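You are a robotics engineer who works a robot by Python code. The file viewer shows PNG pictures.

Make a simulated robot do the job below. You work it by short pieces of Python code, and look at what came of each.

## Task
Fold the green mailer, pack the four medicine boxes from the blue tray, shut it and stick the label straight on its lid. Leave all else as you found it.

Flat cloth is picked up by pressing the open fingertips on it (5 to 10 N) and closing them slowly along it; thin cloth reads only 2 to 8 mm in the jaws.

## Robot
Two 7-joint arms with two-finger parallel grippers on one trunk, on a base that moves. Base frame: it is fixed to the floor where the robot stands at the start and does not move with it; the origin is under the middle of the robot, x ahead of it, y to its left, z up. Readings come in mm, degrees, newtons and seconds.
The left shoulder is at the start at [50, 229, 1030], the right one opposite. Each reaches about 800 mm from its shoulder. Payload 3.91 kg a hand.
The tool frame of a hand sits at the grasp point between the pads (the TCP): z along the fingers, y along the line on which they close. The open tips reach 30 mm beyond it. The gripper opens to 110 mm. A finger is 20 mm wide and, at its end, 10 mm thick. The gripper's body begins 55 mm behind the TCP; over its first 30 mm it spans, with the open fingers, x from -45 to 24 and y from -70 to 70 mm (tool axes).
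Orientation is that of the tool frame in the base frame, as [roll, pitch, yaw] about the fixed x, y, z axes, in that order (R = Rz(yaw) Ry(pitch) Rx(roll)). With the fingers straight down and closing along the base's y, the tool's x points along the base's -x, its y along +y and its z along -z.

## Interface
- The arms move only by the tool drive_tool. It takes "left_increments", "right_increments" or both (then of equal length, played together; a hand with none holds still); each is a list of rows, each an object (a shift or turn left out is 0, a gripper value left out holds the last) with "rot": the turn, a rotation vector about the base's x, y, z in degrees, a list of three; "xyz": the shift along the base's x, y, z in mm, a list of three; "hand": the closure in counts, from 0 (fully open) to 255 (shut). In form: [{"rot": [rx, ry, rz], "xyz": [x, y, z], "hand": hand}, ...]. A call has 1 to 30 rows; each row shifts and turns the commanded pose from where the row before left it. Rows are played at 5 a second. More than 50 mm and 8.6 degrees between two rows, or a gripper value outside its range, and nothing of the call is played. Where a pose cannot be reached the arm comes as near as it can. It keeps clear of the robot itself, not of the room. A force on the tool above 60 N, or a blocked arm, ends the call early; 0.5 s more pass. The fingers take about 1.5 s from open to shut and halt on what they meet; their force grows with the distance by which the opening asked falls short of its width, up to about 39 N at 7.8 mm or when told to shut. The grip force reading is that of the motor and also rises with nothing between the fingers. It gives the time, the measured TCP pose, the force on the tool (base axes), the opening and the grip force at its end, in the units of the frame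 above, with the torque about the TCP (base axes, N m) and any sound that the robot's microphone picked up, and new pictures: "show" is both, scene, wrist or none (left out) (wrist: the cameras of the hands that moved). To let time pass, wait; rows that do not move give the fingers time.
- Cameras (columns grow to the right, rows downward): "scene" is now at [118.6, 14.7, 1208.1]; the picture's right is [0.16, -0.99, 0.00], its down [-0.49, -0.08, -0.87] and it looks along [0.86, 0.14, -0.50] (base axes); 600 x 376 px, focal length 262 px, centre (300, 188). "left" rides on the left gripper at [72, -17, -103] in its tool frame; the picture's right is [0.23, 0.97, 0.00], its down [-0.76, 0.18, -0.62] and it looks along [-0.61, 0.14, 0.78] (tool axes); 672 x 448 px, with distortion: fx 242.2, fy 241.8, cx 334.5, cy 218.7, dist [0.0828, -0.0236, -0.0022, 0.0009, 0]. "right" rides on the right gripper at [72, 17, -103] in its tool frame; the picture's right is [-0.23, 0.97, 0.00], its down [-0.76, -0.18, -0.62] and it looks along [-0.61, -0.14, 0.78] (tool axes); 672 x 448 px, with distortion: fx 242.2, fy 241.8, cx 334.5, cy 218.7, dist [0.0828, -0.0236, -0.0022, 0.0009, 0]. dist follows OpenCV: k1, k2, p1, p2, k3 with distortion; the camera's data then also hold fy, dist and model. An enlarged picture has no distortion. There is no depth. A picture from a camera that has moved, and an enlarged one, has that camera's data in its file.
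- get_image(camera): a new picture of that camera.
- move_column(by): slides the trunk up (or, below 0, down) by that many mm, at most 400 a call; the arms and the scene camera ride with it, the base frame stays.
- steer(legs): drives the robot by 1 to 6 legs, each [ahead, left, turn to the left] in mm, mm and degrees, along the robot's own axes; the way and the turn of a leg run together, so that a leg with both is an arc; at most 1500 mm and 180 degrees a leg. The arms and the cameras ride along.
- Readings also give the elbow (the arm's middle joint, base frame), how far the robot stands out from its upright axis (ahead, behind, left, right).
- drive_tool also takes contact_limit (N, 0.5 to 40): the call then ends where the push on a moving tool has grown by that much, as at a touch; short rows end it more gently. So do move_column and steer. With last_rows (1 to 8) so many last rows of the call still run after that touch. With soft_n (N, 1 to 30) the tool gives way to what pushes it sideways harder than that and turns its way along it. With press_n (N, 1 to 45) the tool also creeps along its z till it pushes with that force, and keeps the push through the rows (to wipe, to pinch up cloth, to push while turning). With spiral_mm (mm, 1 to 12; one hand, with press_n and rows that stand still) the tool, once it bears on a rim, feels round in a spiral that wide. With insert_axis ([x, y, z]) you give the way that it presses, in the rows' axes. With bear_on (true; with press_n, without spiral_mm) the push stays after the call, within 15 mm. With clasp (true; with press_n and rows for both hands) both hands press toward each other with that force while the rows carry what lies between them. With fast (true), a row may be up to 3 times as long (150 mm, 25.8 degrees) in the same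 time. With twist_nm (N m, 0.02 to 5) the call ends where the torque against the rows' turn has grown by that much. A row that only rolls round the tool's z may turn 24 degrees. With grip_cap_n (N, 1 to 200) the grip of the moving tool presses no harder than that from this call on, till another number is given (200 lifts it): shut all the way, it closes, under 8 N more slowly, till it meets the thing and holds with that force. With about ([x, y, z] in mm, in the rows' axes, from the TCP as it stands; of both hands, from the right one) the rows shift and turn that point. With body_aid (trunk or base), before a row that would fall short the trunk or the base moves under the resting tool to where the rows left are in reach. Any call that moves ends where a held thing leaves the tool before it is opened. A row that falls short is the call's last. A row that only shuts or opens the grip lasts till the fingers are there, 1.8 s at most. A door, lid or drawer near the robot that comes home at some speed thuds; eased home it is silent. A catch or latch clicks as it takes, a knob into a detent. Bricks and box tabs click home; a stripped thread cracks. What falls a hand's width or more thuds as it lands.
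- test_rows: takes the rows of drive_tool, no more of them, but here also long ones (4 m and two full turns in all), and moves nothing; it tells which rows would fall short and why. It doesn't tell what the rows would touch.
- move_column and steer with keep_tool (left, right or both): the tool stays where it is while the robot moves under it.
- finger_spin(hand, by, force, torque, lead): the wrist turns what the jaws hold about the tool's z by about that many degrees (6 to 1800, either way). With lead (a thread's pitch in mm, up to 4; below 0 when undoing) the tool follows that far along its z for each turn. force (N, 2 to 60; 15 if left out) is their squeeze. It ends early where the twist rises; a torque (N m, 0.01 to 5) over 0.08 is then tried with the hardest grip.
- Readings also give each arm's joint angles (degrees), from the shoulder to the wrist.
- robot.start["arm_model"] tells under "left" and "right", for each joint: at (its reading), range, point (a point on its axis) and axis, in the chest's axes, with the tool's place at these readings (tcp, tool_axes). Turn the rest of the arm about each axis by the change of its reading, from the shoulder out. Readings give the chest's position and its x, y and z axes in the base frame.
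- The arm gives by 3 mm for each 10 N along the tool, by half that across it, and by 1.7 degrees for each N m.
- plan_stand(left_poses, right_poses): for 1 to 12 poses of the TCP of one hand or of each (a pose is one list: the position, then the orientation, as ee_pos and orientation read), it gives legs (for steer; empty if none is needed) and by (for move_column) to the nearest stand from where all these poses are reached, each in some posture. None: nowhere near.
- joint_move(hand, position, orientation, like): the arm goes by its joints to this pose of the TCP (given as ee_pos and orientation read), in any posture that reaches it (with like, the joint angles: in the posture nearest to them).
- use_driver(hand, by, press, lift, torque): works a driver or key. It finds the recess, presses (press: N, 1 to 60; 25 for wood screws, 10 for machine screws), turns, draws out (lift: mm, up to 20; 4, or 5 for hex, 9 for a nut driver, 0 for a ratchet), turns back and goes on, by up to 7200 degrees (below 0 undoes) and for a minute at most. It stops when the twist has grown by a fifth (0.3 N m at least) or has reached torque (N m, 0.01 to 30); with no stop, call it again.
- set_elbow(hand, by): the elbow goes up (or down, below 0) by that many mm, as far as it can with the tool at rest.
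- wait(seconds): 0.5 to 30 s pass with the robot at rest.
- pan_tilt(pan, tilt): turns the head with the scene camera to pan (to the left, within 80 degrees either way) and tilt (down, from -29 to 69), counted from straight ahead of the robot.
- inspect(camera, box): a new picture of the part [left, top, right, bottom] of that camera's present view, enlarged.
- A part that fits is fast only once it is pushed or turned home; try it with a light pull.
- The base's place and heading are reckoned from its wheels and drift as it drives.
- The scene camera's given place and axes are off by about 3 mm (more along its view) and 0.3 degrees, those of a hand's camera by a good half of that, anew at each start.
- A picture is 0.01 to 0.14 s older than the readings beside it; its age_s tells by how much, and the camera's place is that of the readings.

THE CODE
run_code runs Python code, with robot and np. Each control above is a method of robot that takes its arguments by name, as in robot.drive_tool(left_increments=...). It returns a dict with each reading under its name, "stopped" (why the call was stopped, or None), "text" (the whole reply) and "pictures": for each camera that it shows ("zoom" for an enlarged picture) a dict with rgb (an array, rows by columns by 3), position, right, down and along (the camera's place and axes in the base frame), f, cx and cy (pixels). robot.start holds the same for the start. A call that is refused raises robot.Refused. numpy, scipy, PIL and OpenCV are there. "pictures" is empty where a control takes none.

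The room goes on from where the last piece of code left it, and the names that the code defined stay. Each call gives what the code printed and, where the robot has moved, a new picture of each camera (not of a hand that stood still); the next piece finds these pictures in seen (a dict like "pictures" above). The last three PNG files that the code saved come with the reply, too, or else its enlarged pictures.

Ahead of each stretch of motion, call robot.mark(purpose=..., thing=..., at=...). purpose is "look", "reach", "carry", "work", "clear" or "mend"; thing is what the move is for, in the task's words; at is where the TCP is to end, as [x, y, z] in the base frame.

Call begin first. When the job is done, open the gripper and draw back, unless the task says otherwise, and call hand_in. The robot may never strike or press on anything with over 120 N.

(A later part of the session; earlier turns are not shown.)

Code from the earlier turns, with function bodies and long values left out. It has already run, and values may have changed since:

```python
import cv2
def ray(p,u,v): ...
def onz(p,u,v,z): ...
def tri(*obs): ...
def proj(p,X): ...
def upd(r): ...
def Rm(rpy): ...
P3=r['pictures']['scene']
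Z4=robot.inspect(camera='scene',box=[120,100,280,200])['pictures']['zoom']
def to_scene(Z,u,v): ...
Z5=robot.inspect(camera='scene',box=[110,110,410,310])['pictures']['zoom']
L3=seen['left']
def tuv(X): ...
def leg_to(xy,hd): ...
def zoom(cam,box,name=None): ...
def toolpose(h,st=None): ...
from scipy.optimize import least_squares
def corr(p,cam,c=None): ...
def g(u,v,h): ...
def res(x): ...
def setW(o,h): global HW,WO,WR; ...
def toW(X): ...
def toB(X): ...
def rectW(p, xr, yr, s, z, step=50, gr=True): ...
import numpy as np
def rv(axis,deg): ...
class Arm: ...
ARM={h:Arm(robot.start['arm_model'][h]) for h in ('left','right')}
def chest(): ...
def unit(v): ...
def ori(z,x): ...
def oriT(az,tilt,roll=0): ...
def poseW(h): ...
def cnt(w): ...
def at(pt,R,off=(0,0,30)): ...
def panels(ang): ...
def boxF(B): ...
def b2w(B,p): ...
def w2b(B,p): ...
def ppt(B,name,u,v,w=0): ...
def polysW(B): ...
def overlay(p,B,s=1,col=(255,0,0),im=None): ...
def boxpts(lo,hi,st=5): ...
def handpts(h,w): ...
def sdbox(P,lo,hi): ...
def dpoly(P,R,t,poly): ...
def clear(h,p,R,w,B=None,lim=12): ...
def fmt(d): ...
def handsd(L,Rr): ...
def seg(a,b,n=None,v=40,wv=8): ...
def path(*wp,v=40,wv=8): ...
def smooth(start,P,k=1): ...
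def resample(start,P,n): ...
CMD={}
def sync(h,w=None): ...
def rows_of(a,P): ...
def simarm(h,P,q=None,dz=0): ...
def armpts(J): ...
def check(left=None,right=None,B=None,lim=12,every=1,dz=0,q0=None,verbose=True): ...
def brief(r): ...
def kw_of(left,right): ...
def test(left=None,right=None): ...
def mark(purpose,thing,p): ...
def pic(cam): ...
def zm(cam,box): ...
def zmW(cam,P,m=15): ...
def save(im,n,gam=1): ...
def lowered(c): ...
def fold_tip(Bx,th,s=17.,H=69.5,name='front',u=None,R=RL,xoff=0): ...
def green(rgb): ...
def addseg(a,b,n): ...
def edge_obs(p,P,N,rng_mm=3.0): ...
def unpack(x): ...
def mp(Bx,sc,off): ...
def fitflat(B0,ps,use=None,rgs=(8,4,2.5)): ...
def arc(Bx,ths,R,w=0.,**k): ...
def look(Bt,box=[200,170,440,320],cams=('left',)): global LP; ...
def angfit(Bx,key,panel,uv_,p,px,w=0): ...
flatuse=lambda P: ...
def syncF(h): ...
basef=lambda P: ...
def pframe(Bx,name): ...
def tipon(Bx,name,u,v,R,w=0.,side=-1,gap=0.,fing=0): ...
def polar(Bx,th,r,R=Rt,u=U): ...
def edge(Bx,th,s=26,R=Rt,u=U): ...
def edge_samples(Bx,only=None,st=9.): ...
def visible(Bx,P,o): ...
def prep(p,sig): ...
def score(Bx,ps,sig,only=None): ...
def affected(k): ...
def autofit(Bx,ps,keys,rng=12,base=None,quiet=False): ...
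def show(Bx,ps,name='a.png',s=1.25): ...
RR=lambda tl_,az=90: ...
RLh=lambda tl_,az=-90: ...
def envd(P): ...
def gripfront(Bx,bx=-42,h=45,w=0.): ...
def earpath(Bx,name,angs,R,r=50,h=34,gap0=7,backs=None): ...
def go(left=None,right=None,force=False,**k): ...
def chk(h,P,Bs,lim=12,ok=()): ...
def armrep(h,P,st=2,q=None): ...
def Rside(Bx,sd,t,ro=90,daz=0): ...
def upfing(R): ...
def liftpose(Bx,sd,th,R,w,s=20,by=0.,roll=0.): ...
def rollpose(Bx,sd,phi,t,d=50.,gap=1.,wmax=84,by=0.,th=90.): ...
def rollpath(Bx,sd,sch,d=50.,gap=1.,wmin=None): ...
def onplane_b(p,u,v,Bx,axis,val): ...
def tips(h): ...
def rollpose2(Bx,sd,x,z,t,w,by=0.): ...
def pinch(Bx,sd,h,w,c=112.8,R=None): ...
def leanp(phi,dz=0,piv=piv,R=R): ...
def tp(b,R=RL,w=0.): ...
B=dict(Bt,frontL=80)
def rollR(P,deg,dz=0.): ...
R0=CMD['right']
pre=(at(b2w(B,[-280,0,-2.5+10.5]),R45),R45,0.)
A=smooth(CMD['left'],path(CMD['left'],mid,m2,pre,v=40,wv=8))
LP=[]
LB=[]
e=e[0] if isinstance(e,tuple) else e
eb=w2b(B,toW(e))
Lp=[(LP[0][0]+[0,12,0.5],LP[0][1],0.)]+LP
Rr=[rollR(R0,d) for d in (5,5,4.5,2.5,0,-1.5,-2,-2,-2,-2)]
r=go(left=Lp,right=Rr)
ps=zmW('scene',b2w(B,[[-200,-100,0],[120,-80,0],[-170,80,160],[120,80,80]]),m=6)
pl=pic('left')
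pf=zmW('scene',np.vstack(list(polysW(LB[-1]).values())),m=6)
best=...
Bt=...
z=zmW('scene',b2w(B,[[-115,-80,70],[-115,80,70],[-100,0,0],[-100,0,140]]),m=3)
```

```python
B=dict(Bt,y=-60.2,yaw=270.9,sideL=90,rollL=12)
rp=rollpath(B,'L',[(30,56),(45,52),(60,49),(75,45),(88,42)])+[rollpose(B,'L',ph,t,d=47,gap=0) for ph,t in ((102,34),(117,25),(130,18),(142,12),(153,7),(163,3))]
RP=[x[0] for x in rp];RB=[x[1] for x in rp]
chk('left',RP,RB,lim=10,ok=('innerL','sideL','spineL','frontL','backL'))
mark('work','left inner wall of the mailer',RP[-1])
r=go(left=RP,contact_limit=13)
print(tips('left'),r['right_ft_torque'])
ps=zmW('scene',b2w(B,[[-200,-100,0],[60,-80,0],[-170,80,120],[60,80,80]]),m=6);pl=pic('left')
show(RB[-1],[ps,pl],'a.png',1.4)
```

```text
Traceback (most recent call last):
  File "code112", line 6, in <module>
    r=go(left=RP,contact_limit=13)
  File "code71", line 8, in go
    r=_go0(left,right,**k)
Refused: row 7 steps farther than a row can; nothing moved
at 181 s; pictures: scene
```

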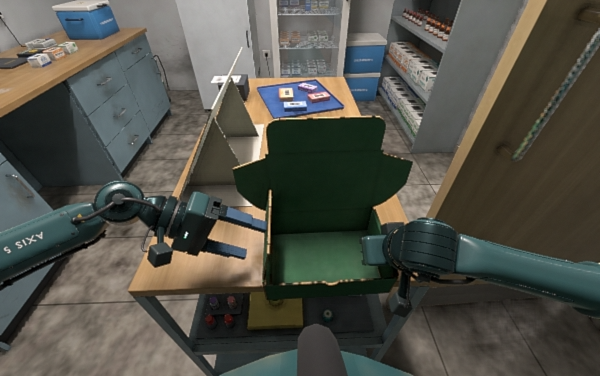

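```python
rp=rollpath(B,'L',[(30,56),(45,52),(60,49),(75,45),(88,41)])+[rollpose(B,'L',ph,t,d=47,gap=0) for ph,t in ((102,33.5),(117,25.5),(130,18),(142,12),(153,7),(163,3))]
RP=[x[0] for x in rp];RB=[x[1] for x in rp]
mark('work','left inner wall of the mailer',RP[-1])
r=go(left=RP,contact_limit=13)
print(tips('left'),r['right_ft_torque'])
ps=zmW('scene',b2w(B,[[-200,-100,0],[60,-80,0],[-170,80,120],[60,80,80]]),m=6);pl=pic('left')
show(RB[-1],[ps,pl],'a.png',1.4)
```

```text
t 184.8 STOP: stopped in row 11 (left hand): the force on the tool changed by as much as was asked; the commanded pose now lies on the row's line, as far along as the tool got
  left [408.6  49.3 863.3] err [0. 0. 0.] 0.0deg F [-0.1  3.1 -1.4] w 21.2 g 3.8 q [  73   32  -83  109 -103   85 -100] el [ 329  363 1043]
  right [ 407.7 -171.9  838.9] err [ 1.1 -1.5  1.1] 1.3deg F [-0.  -2.7  1.2] w 8.7 g 39.4 q [  49   48  -72  129 -151   86 -108] el [ 202 -455  979]
  > stops so far: 1
  > stopped in row 11 (left hand): the force on the tool changed by as much as was asked; the commanded pose now lies on the row's line, as far along as the tool got
[array([-116.2,    0.3,   29.7]), array([-95.1,   0.5,  32.4])] [0.08, 0.19, 0.01]
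at 185 s; pictures: scene, left, a.png
```

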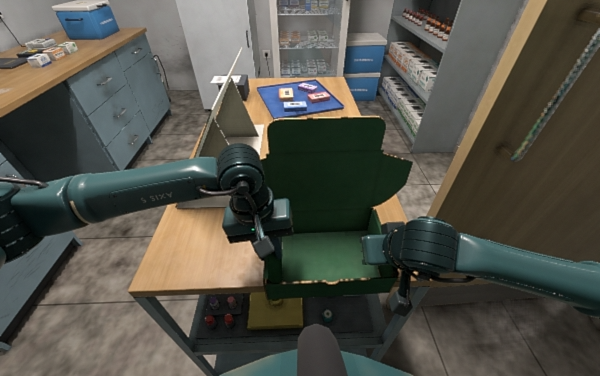

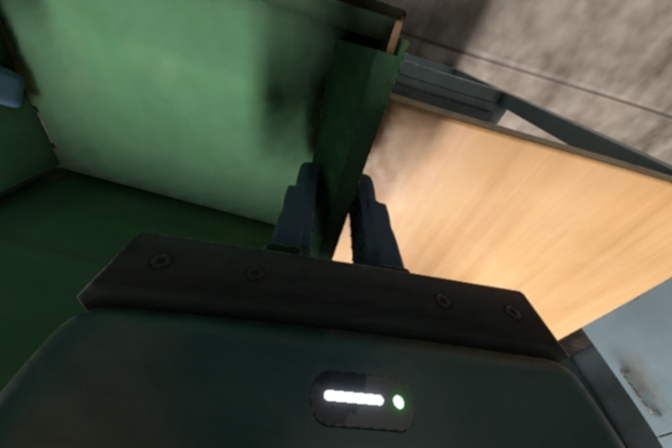

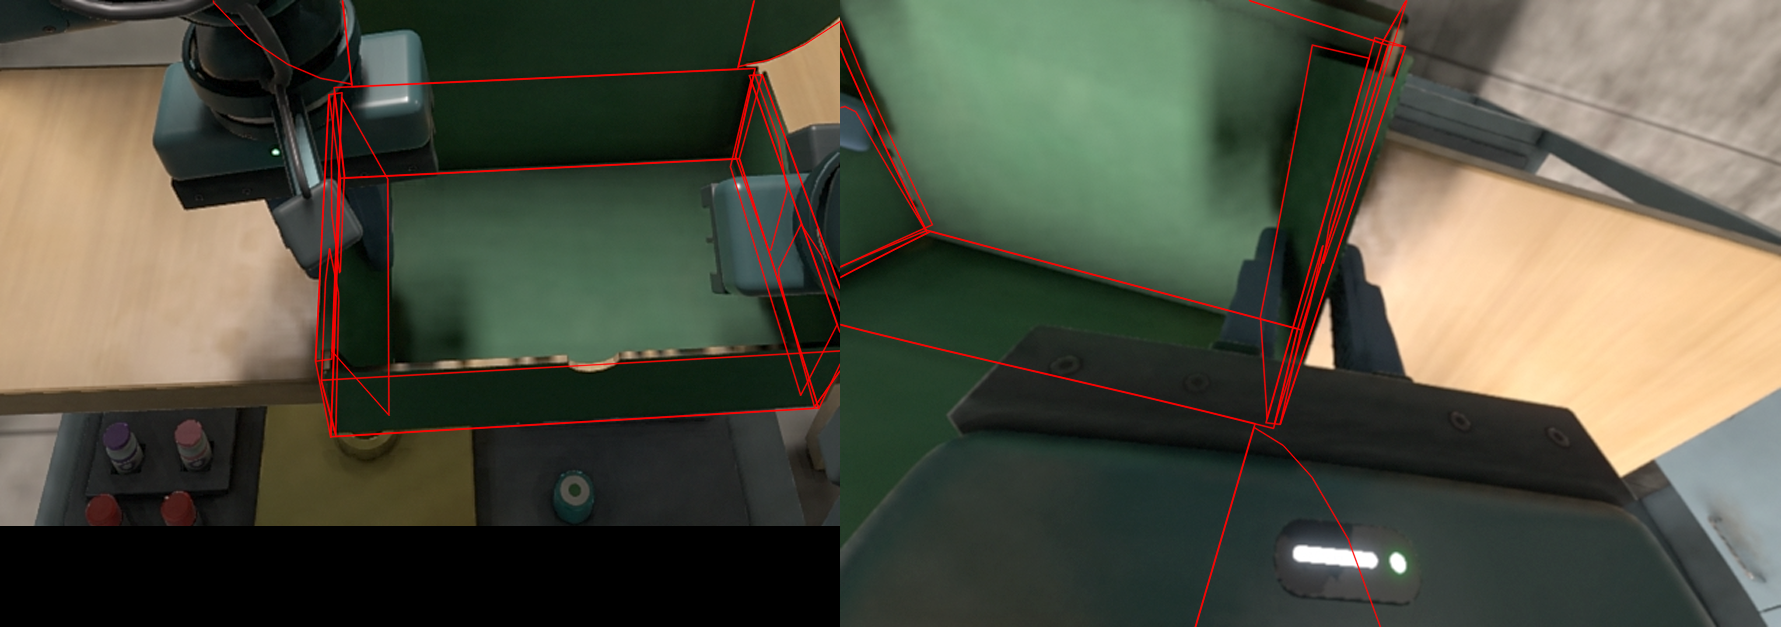

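```python
sync('right');bxv=boxF(B)[0][:,0]
def lpin(phi,t,w,by,h,c0=-116.6):
    R=rv(bxv,phi)@Rside(B,'L',t)
    return (at(b2w(B,[c0+w/2,by,h]),R),R,w)
P=[lpin(*x) for x in ((5,4,19,4,28),(12,2,17,10,25),(19,0.5,15,16,22),(26,0,13.5,21,19.5),(32.5,0,13,25,18.5))]
pe=lpin(32.5,0,9.6,25,18.5);P.append((pe[0],pe[1],0.))
chk('left',P[:-1],dict(B,rollL=172),lim=8,ok=('innerL','sideL','spineL','frontL','backL'));armrep('left',P,2)
mark('work','left inner wall of the mailer',P[-1])
r=go(left=P,grip_cap_n=9)
print(tips('left'));p_,R_=poseW('left');print(w2b(B,p_+R_@[24,0,-55]))
z=zm('left',[300,130,430,260]);save(cv2.resize(z['rgb'],None,fx=1.4,fy=1.4,interpolation=cv2.INTER_CUBIC),'a.png',0.4)
z=zmW('scene',b2w(B,[[-115,-80,70],[-115,80,70],[-60,-50,0],[-60,50,0]]),m=3)
save(cv2.resize(z['rgb'],None,fx=1.6,fy=1.6,interpolation=cv2.INTER_CUBIC),'c.png',0.55)
```

```text
4 [417.  50. 846.] body:spineL=4 body:innerL=5 body:sideL=6 body:frontL=7
0 [  74   31  -86  111 -108   87  -97] [ 332.  356. 1047.]  
2 [  75   30  -91  117 -125   88  -88] [ 336.  350. 1047.]  
4 [  74   29  -97  122 -142   90  -80] [ 335.  347. 1040.]  
5 [  74   29  -97  122 -142   90  -80] [ 334.  348. 1040.]  
t 186.5 
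  left [416.2  49.1 848.6] err [-1.  -2.6  2.3] 1.3deg F [-3.1 -3.4  5. ] w 18.7 g 7.1 q [  74   30  -97  122 -142   89  -80] el [ 335  352 1040]
  right [ 408.6 -170.4  839.7] err [0.9 1.4 0.8] 1.0deg F [4.  1.8 0.6] w 8.8 g 38.5 q [  49   47  -72  129 -150   87 -108] el [ 208 -449  977]
  > stops so far: 1
[array([-117.9,   24. ,   20.6]), array([-99.2,  23.8,  20.9])]
[-110.4  -41.9   79.7]
at 187 s; pictures: scene, left, a.png, c.png
```

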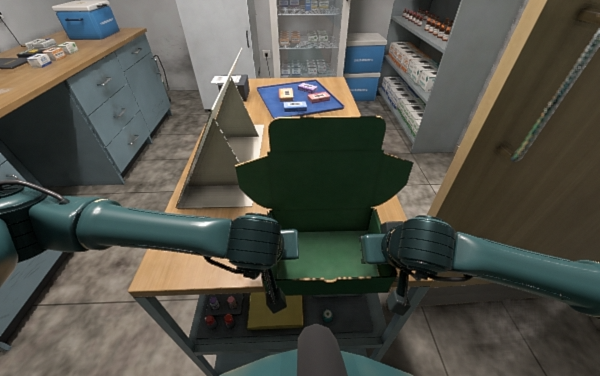

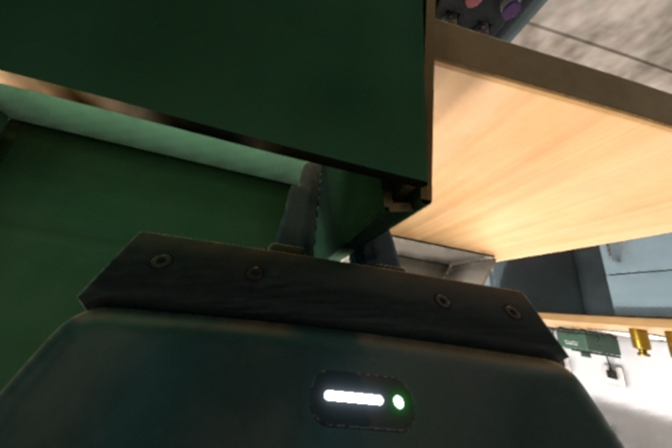

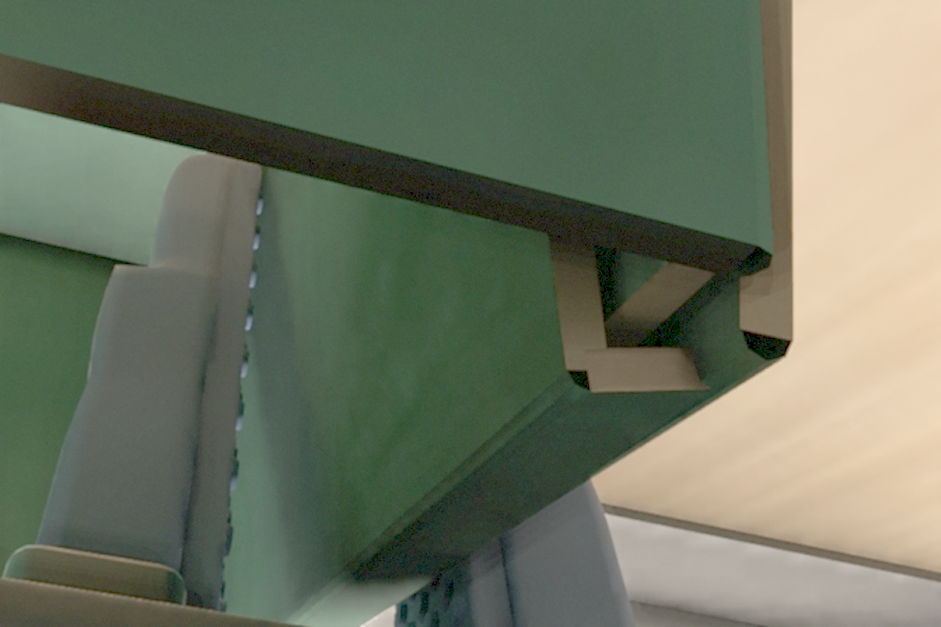

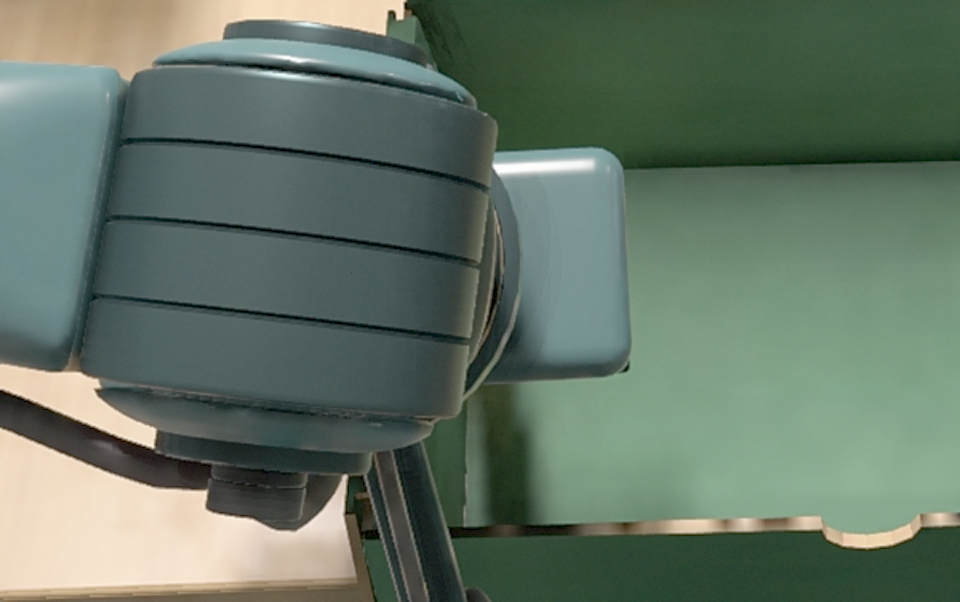

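```python
p_,R_=poseW('left')
pe=lpin(32.5,0,9.6,24,20,c0=-117.0)
r=go(left=[(pe[0],pe[1],0.)]*2,grip_cap_n=28)
print(tips('left'));p_,R_=poseW('left');print(w2b(B,p_+R_@[24,0,-55]))
z=zm('left',[300,130,430,260]);save(cv2.resize(z['rgb'],None,fx=1.4,fy=1.4,interpolation=cv2.INTER_CUBIC),'a.png',0.4)
z=zmW('scene',b2w(B,[[-115,-80,70],[-115,80,70],[-60,-50,0],[-60,50,0]]),m=3)
save(cv2.resize(z['rgb'],None,fx=1.6,fy=1.6,interpolation=cv2.INTER_CUBIC),'c.png',0.55)
```

```text
t 187.5 
  left [414.8  51.9 848.7] err [-1.4 -0.2  0.9] 0.9deg F [-3.   1.4  3.2] w 8.7 g 25.8 q [  74   30  -97  123 -142   90  -81] el [ 334  353 1045]
  right [ 407.2 -171.3  840. ] err [-0.5  0.6  1.1] 0.9deg F [ 3.3 -0.1  0.6] w 8.8 g 38.6 q [  49   47  -72  129 -150   87 -108] el [ 200 -451  977]
  > stops so far: 1
[array([-116. ,   22.7,   20.9]), array([-107.3,   22.5,   20.9])]
[-112.9  -43.3   79.7]
at 187 s; pictures: scene, left, a.png, c.png
```

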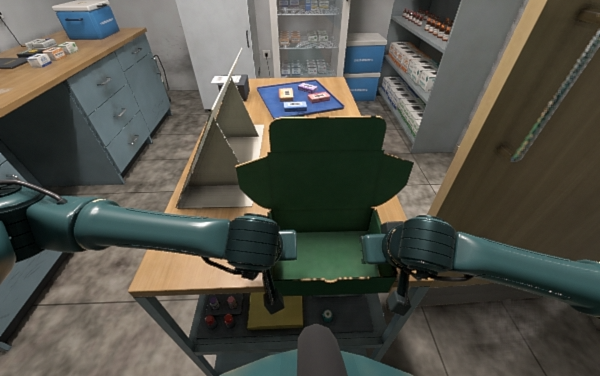

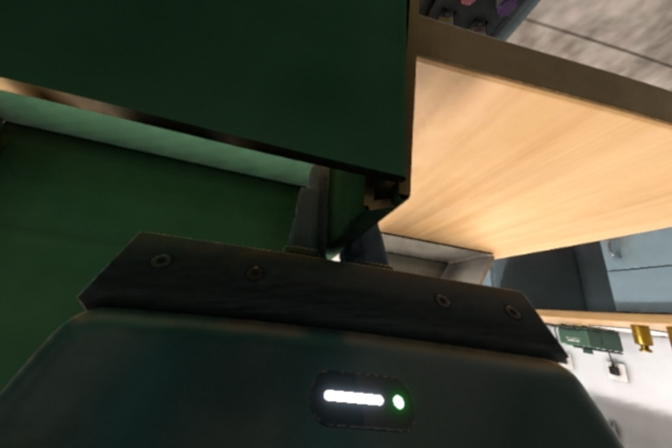

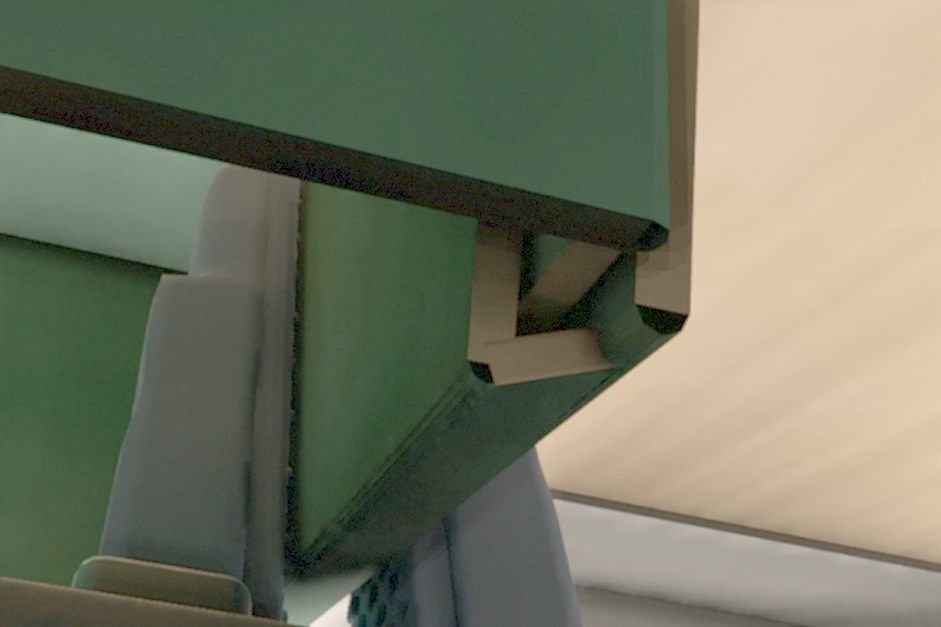

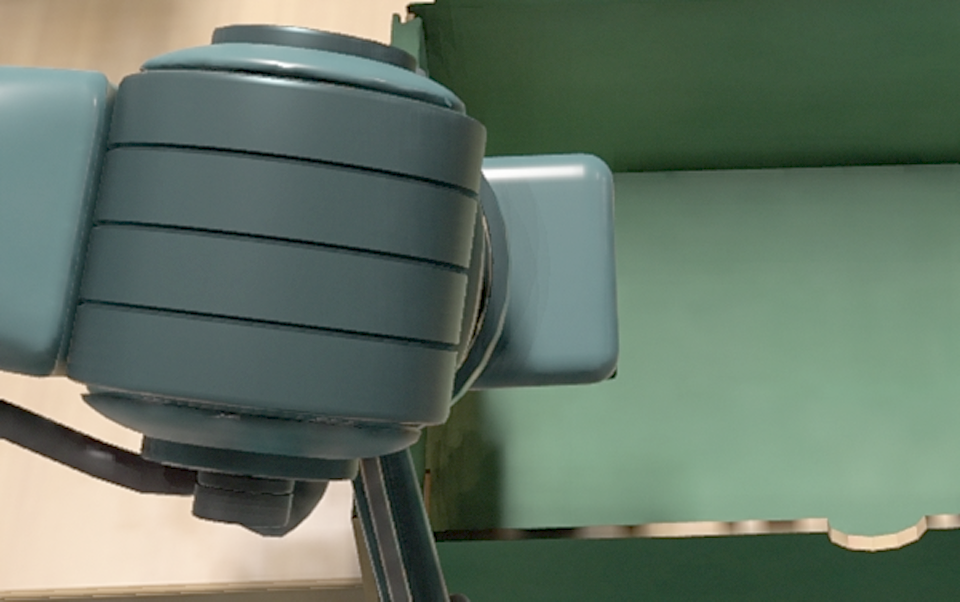

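```python
a=CMD['left'];a=(a[0],a[1],12.5);b=(a[0]+[0,0,-1.5],a[1],0.)
mark('work','left inner wall of the mailer',a[0]+[0,0,-8])
r=go(left=[a,(a[0],a[1],0.)],grip_cap_n=8)
P=seg((a[0],a[1],0.),(a[0]+[0,0,-29.],a[1],0.),n=6)
r=go(left=P,contact_limit=38)
print(tips('left'));p_,R_=poseW('left');print(w2b(B,p_+R_@[24,0,-55]))
z=zm('left',[300,130,430,260]);save(cv2.resize(z['rgb'],None,fx=1.4,fy=1.4,interpolation=cv2.INTER_CUBIC),'a.png',0.4)
```

```text
t 189.2 
  left [414.6  53.2 850. ] err [-1.6  1.1  2.2] 1.2deg F [ 1.1 -0.1  0.4] w 8.8 g 16.9 q [  74   30  -97  123 -142   90  -81] el [ 334  353 1045]
  right [ 407.2 -173.1  839.3] err [-0.5 -1.2  0.4] 0.2deg F [ 0.3 -0.4  1.3] w 8.7 g 38.6 q [  49   47  -72  129 -151   86 -108] el [ 205 -454  976]
  > left_mean force: [-0.73, 0.31, -0.22]
  > right_mean force: [0.42, 0.09, 0.63]
  > stops so far: 1
t 191.1 STOP: stopped in row 6 (left hand): the force on the tool changed by as much as was asked; the commanded pose now lies on the row's line, as far along as the tool got
  left [417.3  51.9 838.8] err [0. 0. 0.] 0.0deg F [-0.3  1.6  3.6] w 9.4 g 17.3 q [  73   30  -98  122 -143   89  -81] el [ 332  349 1038]
  right [ 408.1 -172.4  839.5] err [ 0.3 -0.5  0.6] 0.5deg F [ 0.7 -2.3 -0.2] w 8.7 g 38.8 q [  49   47  -72  129 -150   87 -108] el [ 205 -454  976]
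  > heard: click, click
  > stops so far: 1
  > stopped in row 6 (left hand): the force on the tool changed by as much as was asked; the commanded pose now lies on the row's line, as far along as the tool got
[array([-116.4,   24.9,   10.8]), array([-107. ,   24.8,   10.8])]
[-112.7  -40.4   70.3]
at 191 s; pictures: scene, left, a.png
```

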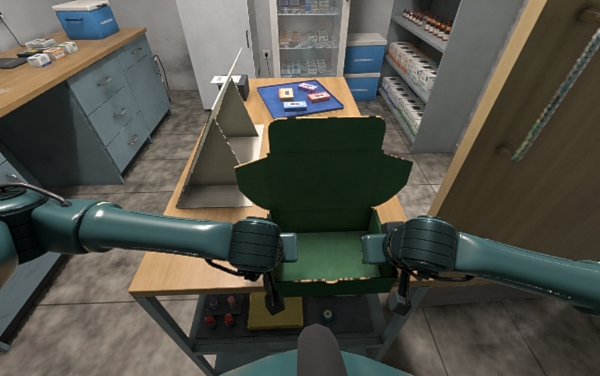

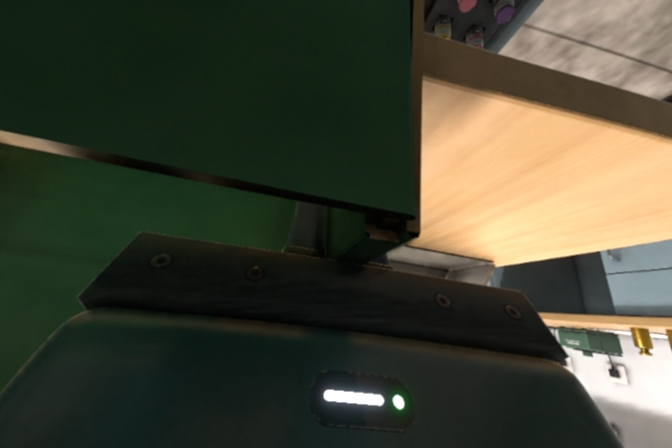

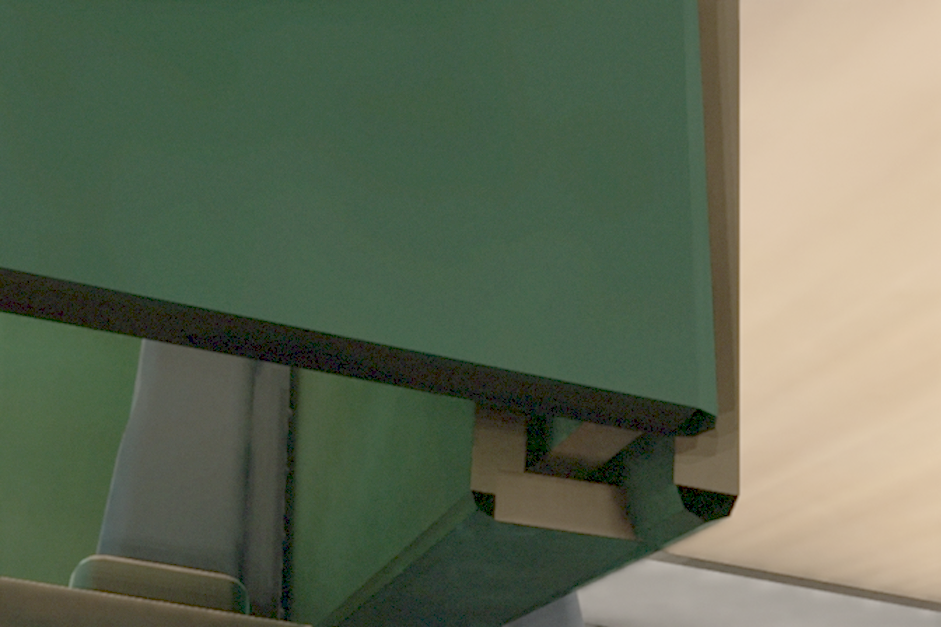

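```python
B.update(sideL=90,rollL=180,backL=90,frontL=90)
ps=pic('scene')
z=zm('scene',[200,55,380,168]);save(cv2.resize(z['rgb'],None,fx=2,fy=2,interpolation=cv2.INTER_CUBIC),'a.png',0.9)
p0=corr(robot.start['pictures']['scene'],'scene') if 'pictures' in robot.start else None
save(cv2.resize(p0['rgb'],None,fx=2,fy=2,interpolation=cv2.INTER_CUBIC),'b.png',0.9)
print(toW(p0['position']))
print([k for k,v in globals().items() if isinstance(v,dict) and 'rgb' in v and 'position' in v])
for k,v in list(globals().items()):
    if isinstance(v,dict) and 'rgb' in v and 'position' in v: print(k,toW(v['position']).round(),(v['along']@WR).round(2),round(v['f']),end=' | ')
a=ARM['left'];print([np.linalg.norm(a.P[i]-a.P[j]).round() for i,j in((1,3),(3,5))],np.linalg.norm(a.tcp-a.P[5]),a.P[1])
```

```text
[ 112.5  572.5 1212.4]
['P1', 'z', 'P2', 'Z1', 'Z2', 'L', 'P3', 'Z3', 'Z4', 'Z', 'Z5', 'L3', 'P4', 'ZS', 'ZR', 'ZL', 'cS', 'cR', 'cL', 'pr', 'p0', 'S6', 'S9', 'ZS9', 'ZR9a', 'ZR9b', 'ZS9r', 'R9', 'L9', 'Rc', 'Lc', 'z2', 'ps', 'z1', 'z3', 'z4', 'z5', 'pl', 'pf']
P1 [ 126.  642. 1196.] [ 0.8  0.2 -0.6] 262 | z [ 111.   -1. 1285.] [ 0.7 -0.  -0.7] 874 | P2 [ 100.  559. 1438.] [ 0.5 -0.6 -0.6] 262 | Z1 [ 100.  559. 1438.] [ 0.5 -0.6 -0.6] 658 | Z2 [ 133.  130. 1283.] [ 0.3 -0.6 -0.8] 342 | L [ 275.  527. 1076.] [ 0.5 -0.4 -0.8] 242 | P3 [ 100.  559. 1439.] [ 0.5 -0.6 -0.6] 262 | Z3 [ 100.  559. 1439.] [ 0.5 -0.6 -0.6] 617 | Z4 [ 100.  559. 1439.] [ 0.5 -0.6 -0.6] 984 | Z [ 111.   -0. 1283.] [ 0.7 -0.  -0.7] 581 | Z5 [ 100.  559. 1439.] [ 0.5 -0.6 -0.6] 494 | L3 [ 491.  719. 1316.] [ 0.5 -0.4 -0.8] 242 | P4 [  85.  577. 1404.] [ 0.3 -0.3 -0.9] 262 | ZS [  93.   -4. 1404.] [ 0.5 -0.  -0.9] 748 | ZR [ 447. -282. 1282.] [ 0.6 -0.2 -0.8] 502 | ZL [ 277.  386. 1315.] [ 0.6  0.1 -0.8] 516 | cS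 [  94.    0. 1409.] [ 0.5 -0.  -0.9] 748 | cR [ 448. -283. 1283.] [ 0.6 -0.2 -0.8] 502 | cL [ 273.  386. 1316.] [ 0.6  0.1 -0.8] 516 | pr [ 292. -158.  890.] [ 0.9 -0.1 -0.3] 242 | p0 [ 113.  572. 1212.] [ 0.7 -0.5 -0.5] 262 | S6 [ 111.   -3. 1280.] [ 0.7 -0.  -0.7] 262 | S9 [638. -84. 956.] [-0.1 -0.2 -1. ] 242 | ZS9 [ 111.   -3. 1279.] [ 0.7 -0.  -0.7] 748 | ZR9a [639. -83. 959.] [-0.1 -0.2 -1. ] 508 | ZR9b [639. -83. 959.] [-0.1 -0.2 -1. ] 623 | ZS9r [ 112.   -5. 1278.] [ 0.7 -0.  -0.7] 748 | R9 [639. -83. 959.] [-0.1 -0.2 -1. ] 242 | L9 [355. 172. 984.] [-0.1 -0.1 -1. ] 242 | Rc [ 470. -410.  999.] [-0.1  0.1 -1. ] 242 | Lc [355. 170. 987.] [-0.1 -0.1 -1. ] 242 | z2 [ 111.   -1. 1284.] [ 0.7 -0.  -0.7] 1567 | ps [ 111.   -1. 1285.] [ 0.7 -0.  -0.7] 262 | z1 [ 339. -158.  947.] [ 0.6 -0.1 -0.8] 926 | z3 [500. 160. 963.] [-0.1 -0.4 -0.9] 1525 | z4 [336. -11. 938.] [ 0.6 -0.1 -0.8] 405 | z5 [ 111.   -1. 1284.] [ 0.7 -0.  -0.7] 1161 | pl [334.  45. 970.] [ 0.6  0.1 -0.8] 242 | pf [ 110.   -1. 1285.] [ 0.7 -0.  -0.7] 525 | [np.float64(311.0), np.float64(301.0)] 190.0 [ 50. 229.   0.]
at 191 s; pictures: a.png, b.png
```

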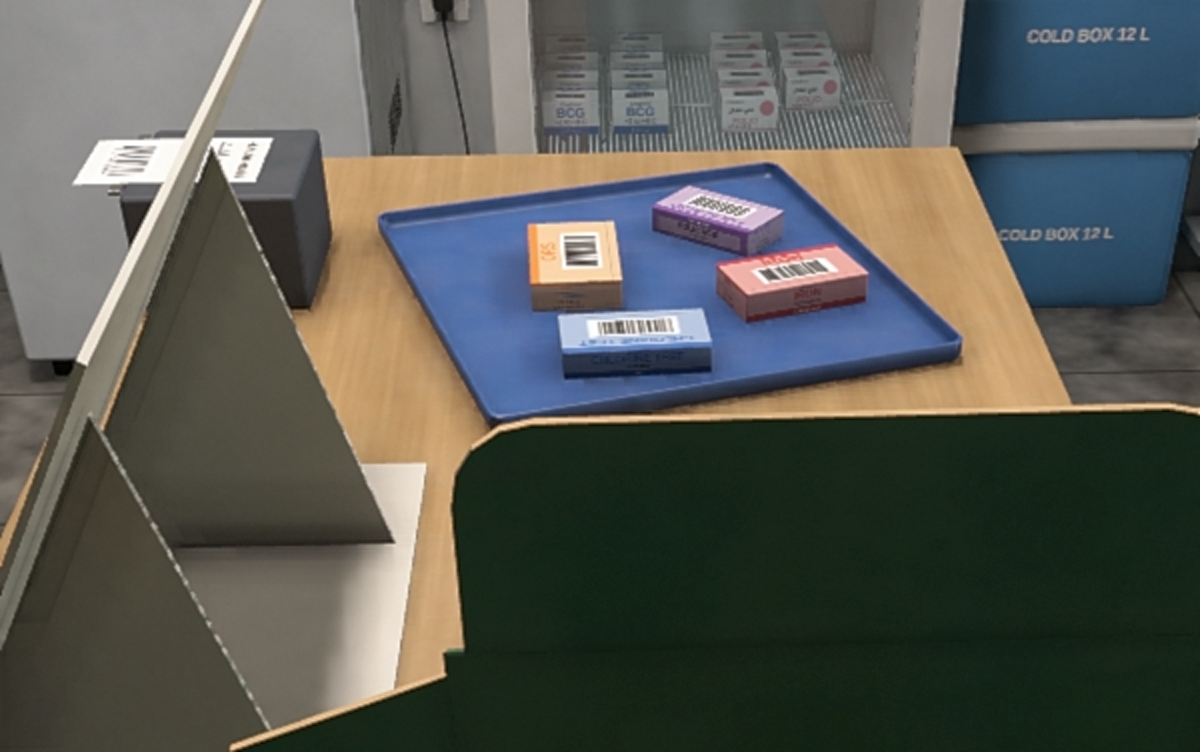

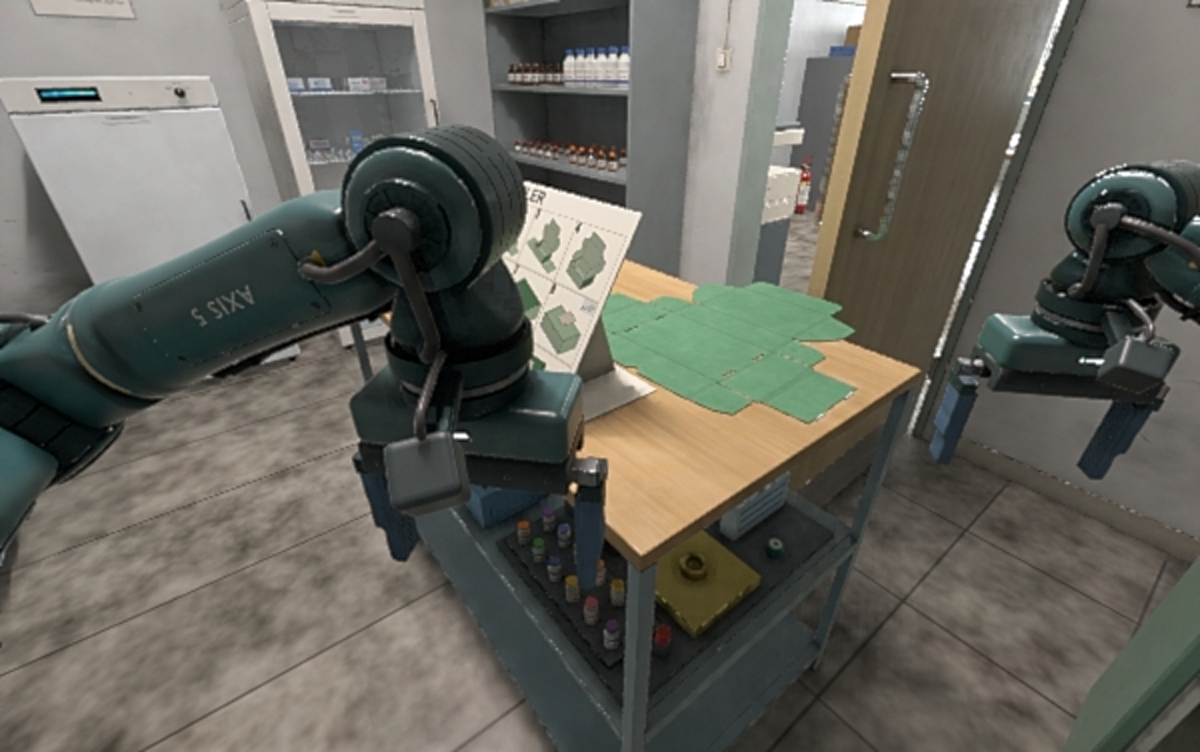

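```python
zt=z
def wz(p,u,v,zz): return toW(onz(p,u,v,zz))
for n,(u,v,zz) in dict(trayNL=(495,418,816),trayNR=(960,338,816),trayFR=(772,165,816),trayFL=(380,215,816),tabFR=(958,147,800),dispNR=(312,308,800),dispFR=(331,235,800),cardFR=(426,464,801),
    blueA=(564,378,803),blueB=(712,372,803),orA=(532,311,803),orB=(622,309,803),redA=(747,322,803),redB=(866,304,803),redC=(718,295,803),purA=(653,229,803),purB=(748,256,803),purC=(783,237,803)).items():
    print(n,wz(zt,u/2,v/2,zz).round(),end='; ')
print()
for n,(u,v) in dict(cabL=(545,192),cabR=(690,190),coolL=(700,200),coolR=(754,199),fridge=(410,216),deskA=(248,366),deskB=(341,222),shelfA=(759,185),shelfB=(826,283)).items(): print(n,wz(ps,u/2,v/2,0).round(),end='; ')
save(np.vstack([np.hstack([cv2.resize(P3['rgb'],None,fx=1.5,fy=1.5),cv2.resize(Z5['rgb'],None,fx=1.5,fy=1.5)]),np.hstack([cv2.resize(Z4['rgb'],None,fx=1.5,fy=1.5),cv2.resize(L3['rgb'],(900,564))])]),'a.png',0.9)
```

```text
trayNL [1023.   60.  816.]; trayNR [1111. -219.  816.]; trayFR [1401. -130.  816.]; trayFL [1322.  149.  816.]; tabFR [1475. -280.  800.]; dispNR [1210.  186.  800.]; dispFR [1329.  185.  800.]; cardFR [999.  99. 801.]; blueA [1097.   22.  803.]; blueB [1100.  -68.  803.]; orA [1191.   43.  803.]; orB [1192.  -15.  803.]; redA [1168.  -94.  803.]; redB [1191. -173.  803.]; redC [1210.  -78.  803.]; purA [1320.  -40.  803.]; purB [1271. -102.  803.]; purC [1302. -129.  803.]; 
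cabL [3153.  203.    0.]; cabR [3137. -657.    0.]; coolL [2996. -691.    0.]; coolR [ 2993. -1003.     0.]; fridge [2872.  932.    0.]; deskA [1638. 1255.    0.]; deskB [2818. 1289.    0.]; shelfA [ 3188. -1085.     0.]; shelfB [ 2096. -1096.     0.];
at 191 s; pictures: a.png
```

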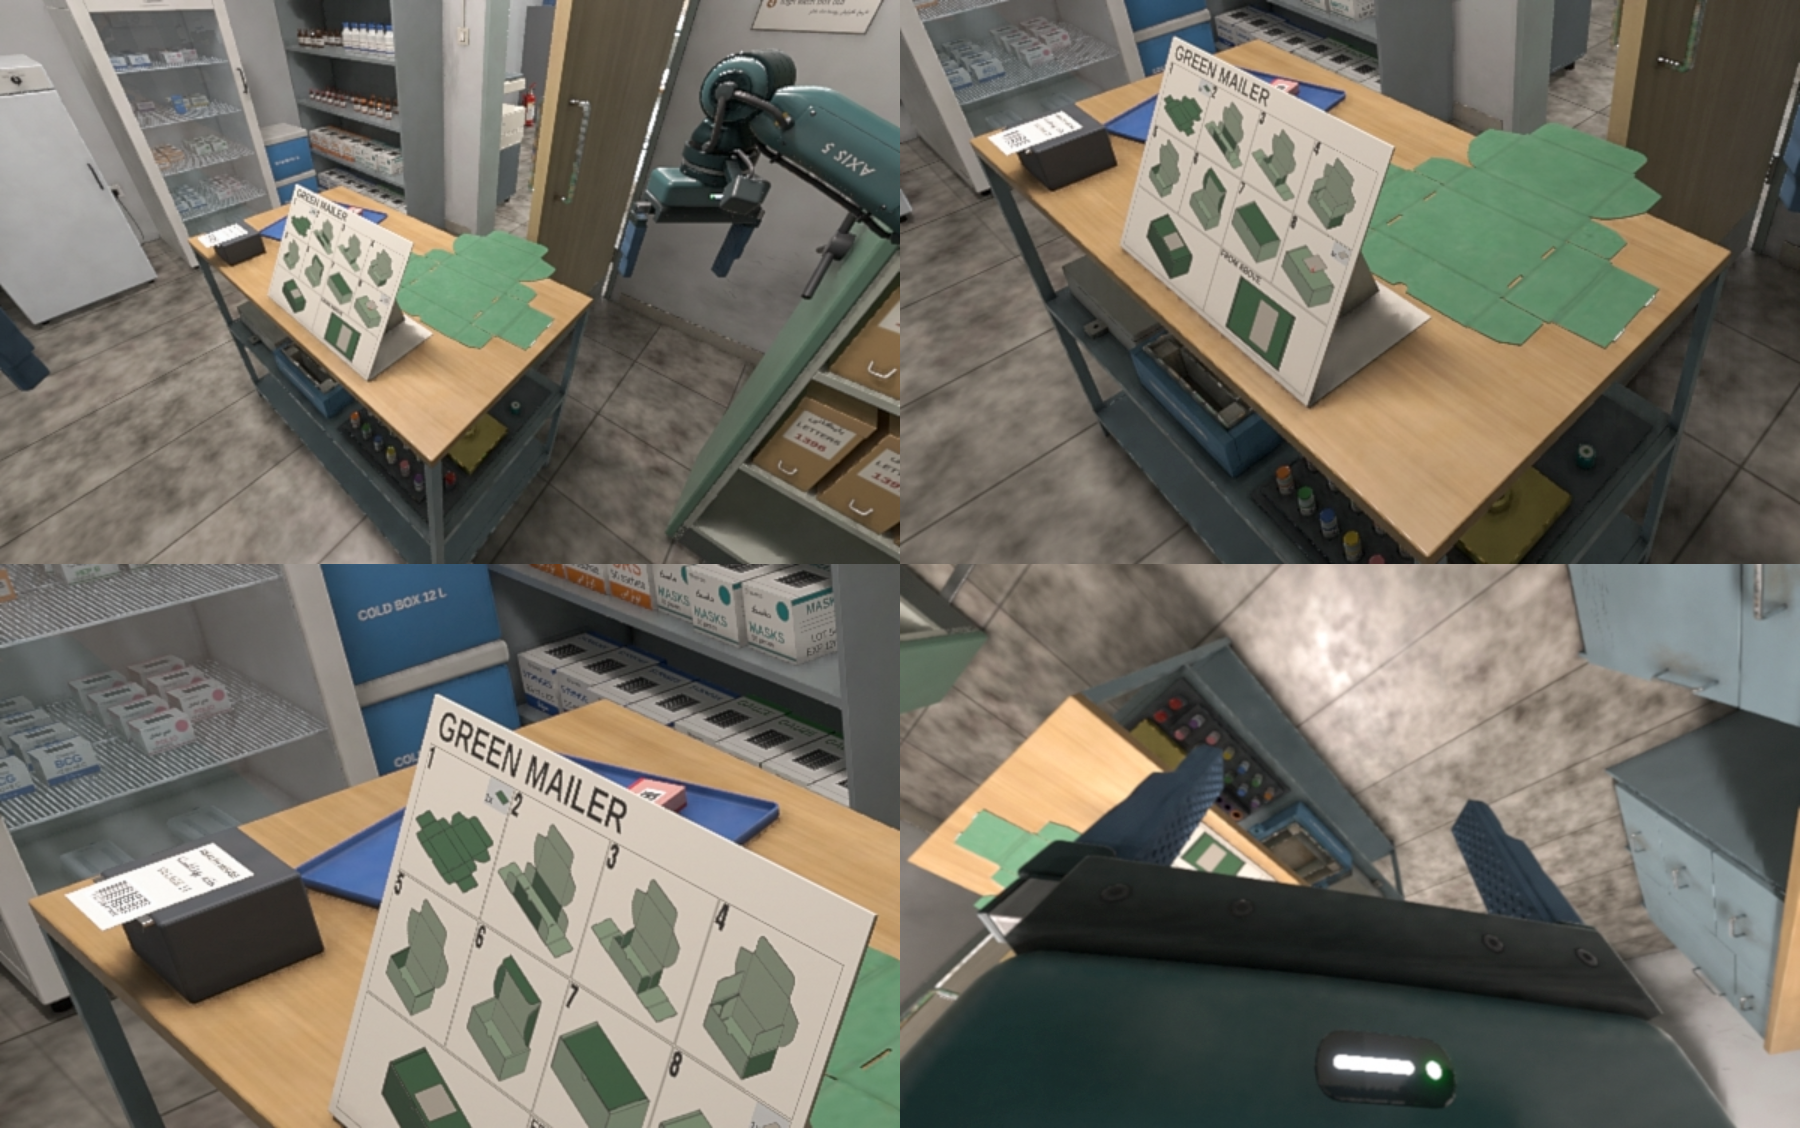

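```python
for n,(u,v,zz) in dict(nearcab=(18,697,0),nearcab2=(113,440,0),deskB0=(248,366,0),desktopfar=(291,57,900),desktopfar2=(291,57,850),desktopnear=(0,222,900),desktopnear2=(0,222,850)).items(): print(n,wz(ps,u/2,v/2,zz).round(),end='; ')
print()
def T2(*o):
    e=tri(*o);return (toW(e[0]).round(1),np.round(e[1],1)) if isinstance(e,tuple) else toW(e).round(1)
z4=lambda u,v:(Z4,u/1.5,(v-564)/1.5)
print('label near-tip',T2((zt,73/2,184/2),z4(101,929)))
print('label far-tip',T2((zt,99/2,141/2),z4(66,894)))
print('label near-root',T2((zt,256/2,182/2),z4(254,875)))
print('label far-root',T2((zt,273/2,138/2),z4(213,843)))
print('disp foot',T2((zt,312/2,308/2),z4(322,952)))
print('tray FL',T2((zt,380/2,215/2),z4(299,868)),'tray NR',T2((zt,960/2,338/2),z4(777,804)))
print('table FR',T2((zt,958/2,147/2),z4(604,701)),'table FL',wz(Z4,29/1.5,(903-564)/1.5,800))
print(robot.start['text'][:1500])
```

```text
nearcab [ 540. 1260.    0.]; nearcab2 [1288. 1527.    0.]; deskB0 [1638. 1255.    0.]; desktopfar [2151.  941.  900.]; desktopfar2 [2415. 1063.  850.]; desktopnear [951. 942. 900.]; desktopnear2 [1060. 1065.  850.]; 
label near-tip (array([1192.6,  314.7,  890.8]), array([1.9, 1.9]))
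label far-tip (array([1260.4,  312.1,  892.6]), array([2., 2.]))
label near-root (array([1188.9,  204.2,  890.8]), array([1.6, 1.6]))
label far-root (array([1260. ,  202.6,  892.3]), array([1.9, 1.9]))
disp foot (array([1173.4,  179.2,  817.4]), array([1.2, 1.2]))
tray FL (array([1271.1,  141.6,  839.4]), array([3.5, 3.5])) tray NR (array([1073.9, -211.1,  835.2]), array([1.7, 1.7]))
table FR (array([1423.3, -269.5,  820.1]), array([1.6, 1.6])) table FL [1469.9  296.2  800. ]
time_s: 0.0
left_ee_pos: [328.6, 124.4, 971.2]
left_orientation: [-180.0, 0.1, 180.0]
left_wrist_force: [-0.2, 0.7, -0.7]
left_ft_torque: [-0.03, -0.03, -0.02]
left_opening: 110.0
left_gripper_force: 0.1
left_joint angles: [90.8, 36.8, -63.2, 123.1, -73.7, 112.2, -90.3]
left_elbow: [309.3, 397.8, 1041.9]
right_ee_pos: [532.0, -279.0, 939.2]
right_orientation: [-180.0, 0.0, 179.9]
right_wrist_force: [0.0, 0.1, 0.3]
right_ft_torque: [0.0, 0.01, 0.02]
right_opening: 110.3
right_gripper_force: 0.0
right_joint angles: [88.5, 43.1, -69.0, 79.5, -94.9, 109.5, -144.5]
right_elbow: [287.2, -426.3, 1029.0]
trunk travel left (down, up): [-250.0, 253.0]
robot x, y, heading: [-1.3, -1.1, -0.1]
stands out: [579.0, 295.0, 469.0, 497.0]
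chest position: [0.1, 0.6, 1030.6]
chest axes: [[1.0, 0.0, 0.0], [0.0, 1.0, 0.0], [0.0, 0.0, 1.0]]
head pan, tilt: [9.3, 29.9]
at 191 s; pictures: none, as the robot has not moved
```

```python
def cub(c):
    x,y,yaw,L,Wd,H,z0=c;R=rv([0,0,1],yaw)
    return np.array([[sx*L/2,sy*Wd/2,sz*H] for sz in (0,1) for sx,sy in ((-1,-1),(1,-1),(1,1),(-1,1))])@R.T+[x,y,z0]
CE=[(0,1),(1,2),(2,3),(3,0),(4,5),(5,6),(6,7),(7,4),(0,4),(1,5),(2,6),(3,7)]
def drawc(p,cs,s=2,im=None):
    im=cv2.resize(np.ascontiguousarray(p['rgb']),None,fx=s,fy=s,interpolation=cv2.INTER_CUBIC) if im is None else im
    for c in cs:
        V=cub(c)
        for i,j in CE:
            uv=proj(p,toB(np.linspace(V[i],V[j],5)))*s-.5
            for k in range(4): cv2.line(im,tuple(int(v) for v in uv[k]*16),tuple(int(v) for v in uv[k+1]*16),(255,255,0),1,cv2.LINE_AA,4)
    return im
def fitc(c0,obs,z0=803.):
    def f(x):
        V=toB(cub(list(x)+[z0]));o=[]
        for p,top,bot in obs:
            for pts,Vs in ((top,V[4:]),(bot,V[:4])):
                U=proj(p,Vs)
                for q_ in pts:
                    d=U-np.array(q_);o+=list(d[np.argmin(np.linalg.norm(d,axis=1))])
        return np.array(o)
    s=least_squares(f,c0[:6]);return list(s.x.round(1))+[z0],np.abs(s.fun).max().round(1)
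h2=lambda L:[(u/2,v/2) for u,v in L]
MB={}
for n,c0,top,bot in (('blue',[1122,-22,92,90,45,23],[(558,313),(704,309),(712,343),(562,351)],[(564,378),(712,372)]),
    ('orange',[1235,14,0,90,58,24],[(528,224),(613,221),(622,279),(530,283)],[(532,311),(622,309)]),
    ('red',[1200,-125,-74,82,45,24],[(716,263),(836,244),(868,273),(747,294)],[(747,322),(866,304),(718,295)]),
    ('purple',[1311,-85,-52,79,42,22],[(652,205),(690,185),(784,210),(749,233)],[(653,229),(748,256),(783,237)])):
    MB[n],e=fitc(c0,[(zt,h2(top),h2(bot))]);print(n,np.array(MB[n]),e)
save(drawc(zt,MB.values()),'a.png')
def simat(h,P,q,st):
    c=np.array([st[0],st[1],st[3]],float);C=rv([0,0,1],st[2]);o=[];q=np.array(q,float)
    for p,R,w in P:
        q,ep,er,J=ARM[h].ik(C.T@(p-c),C.T@R,q);o.append((q,ep,er,J@C.T+c))
    return o
def Rv(az): return ori([0,0,-1],[np.cos(np.radians(az)),np.sin(np.radians(az)),0])
for st in ((1280,650,-40,1120),(1330,650,-40,1120),(1330,640,-30,1120),(1330,650,-40,1170)):
    print(st)
    for n,az in (('orange',90),('red',16),('blue',2),('purple',38)):
        c=MB[n];o=simat('right',[(np.array([c[0],c[1],838.]),Rv(az),100)],[88,43,-69,80,-95,105,-100],st)[0]
        print('  ',n,o[0].round(),round(o[1]),o[3][3].round(),fmt({k:v-55 for k,v in envd(armpts(o[3])).items() if v<160}))
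```

```text
blue [1123.1  -21.4   92.6   89.9   50.1   17.9  803. ] 0.5
orange [1238.8   15.4    2.    95.    57.9   19.2  803. ] 0.3
red [1201.7 -125.1  -71.4   83.9   48.7   20.1  803. ] 1.0
purple [1311.6  -84.4 -128.8   80.3   43.6   17.1  803. ] 0.7
(1280, 650, -40, 1120)
   orange [  53.   86.  -67.   95.  -94.   76. -121.] 0 [1001.  183. 1102.] card=-21
   red [ 61.  68. -62.  47. -99.  84. -79.] 0 [1084.  149. 1064.] card=19
   blue [ 52.  97. -74.  85. -84.  69. -54.] 0 [ 965.  211. 1135.] card=-24
   purple [  63.   61.  -62.   58. -103.   86.  -84.] 0 [1118.  144. 1052.] card=53
(1330, 650, -40, 1120)
   orange [  52.   94.  -71.   96.  -90.   71. -127.] 0 [1024.  202. 1126.] card=8
   red [ 59.  73. -64.  47. -94.  82. -84.] 0 [1108.  157. 1073.] card=43
   blue [ 53. 101. -79.  83. -80.  66. -61.] 0 [1000.  226. 1147.] card=-4
   purple [ 59.  69. -62.  62. -99.  84. -86.] 0 [1128.  152. 1062.] card=63
(1330, 640, -30, 1120)
   orange [  54.  111.  -84.  103.  -83.   60. -129.] 0 [1048.  195. 1175.] card=53
   red [ 55.  93. -78.  58. -75.  71. -83.] 0 [1108.  145. 1121.] card=57
   blue [ 61. 116. -95.  88. -74.  59. -66.] 0 [1025.  221. 1177.] card=17
   purple [ 53.  89. -70.  74. -86.  74. -84.] 0 [1125.  136. 1110.] card=68
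(1330, 650, -40, 1170)
   orange [  46.   90.  -72.   93.  -91.   64. -127.] 0 [1036.  193. 1161.] card=37
   red [ 54.  69. -64.  41. -92.  76. -86.] 0 [1123.  155. 1102.] card=63
   blue [ 47.  97. -81.  79. -78.  58. -62.] 0 [1014.  211. 1184.] card=15
   purple [ 54.  65. -62.  58. -99.  78. -88.] 0 [1139.  153. 1093.] card=76
at 191 s; pictures: a.png
```

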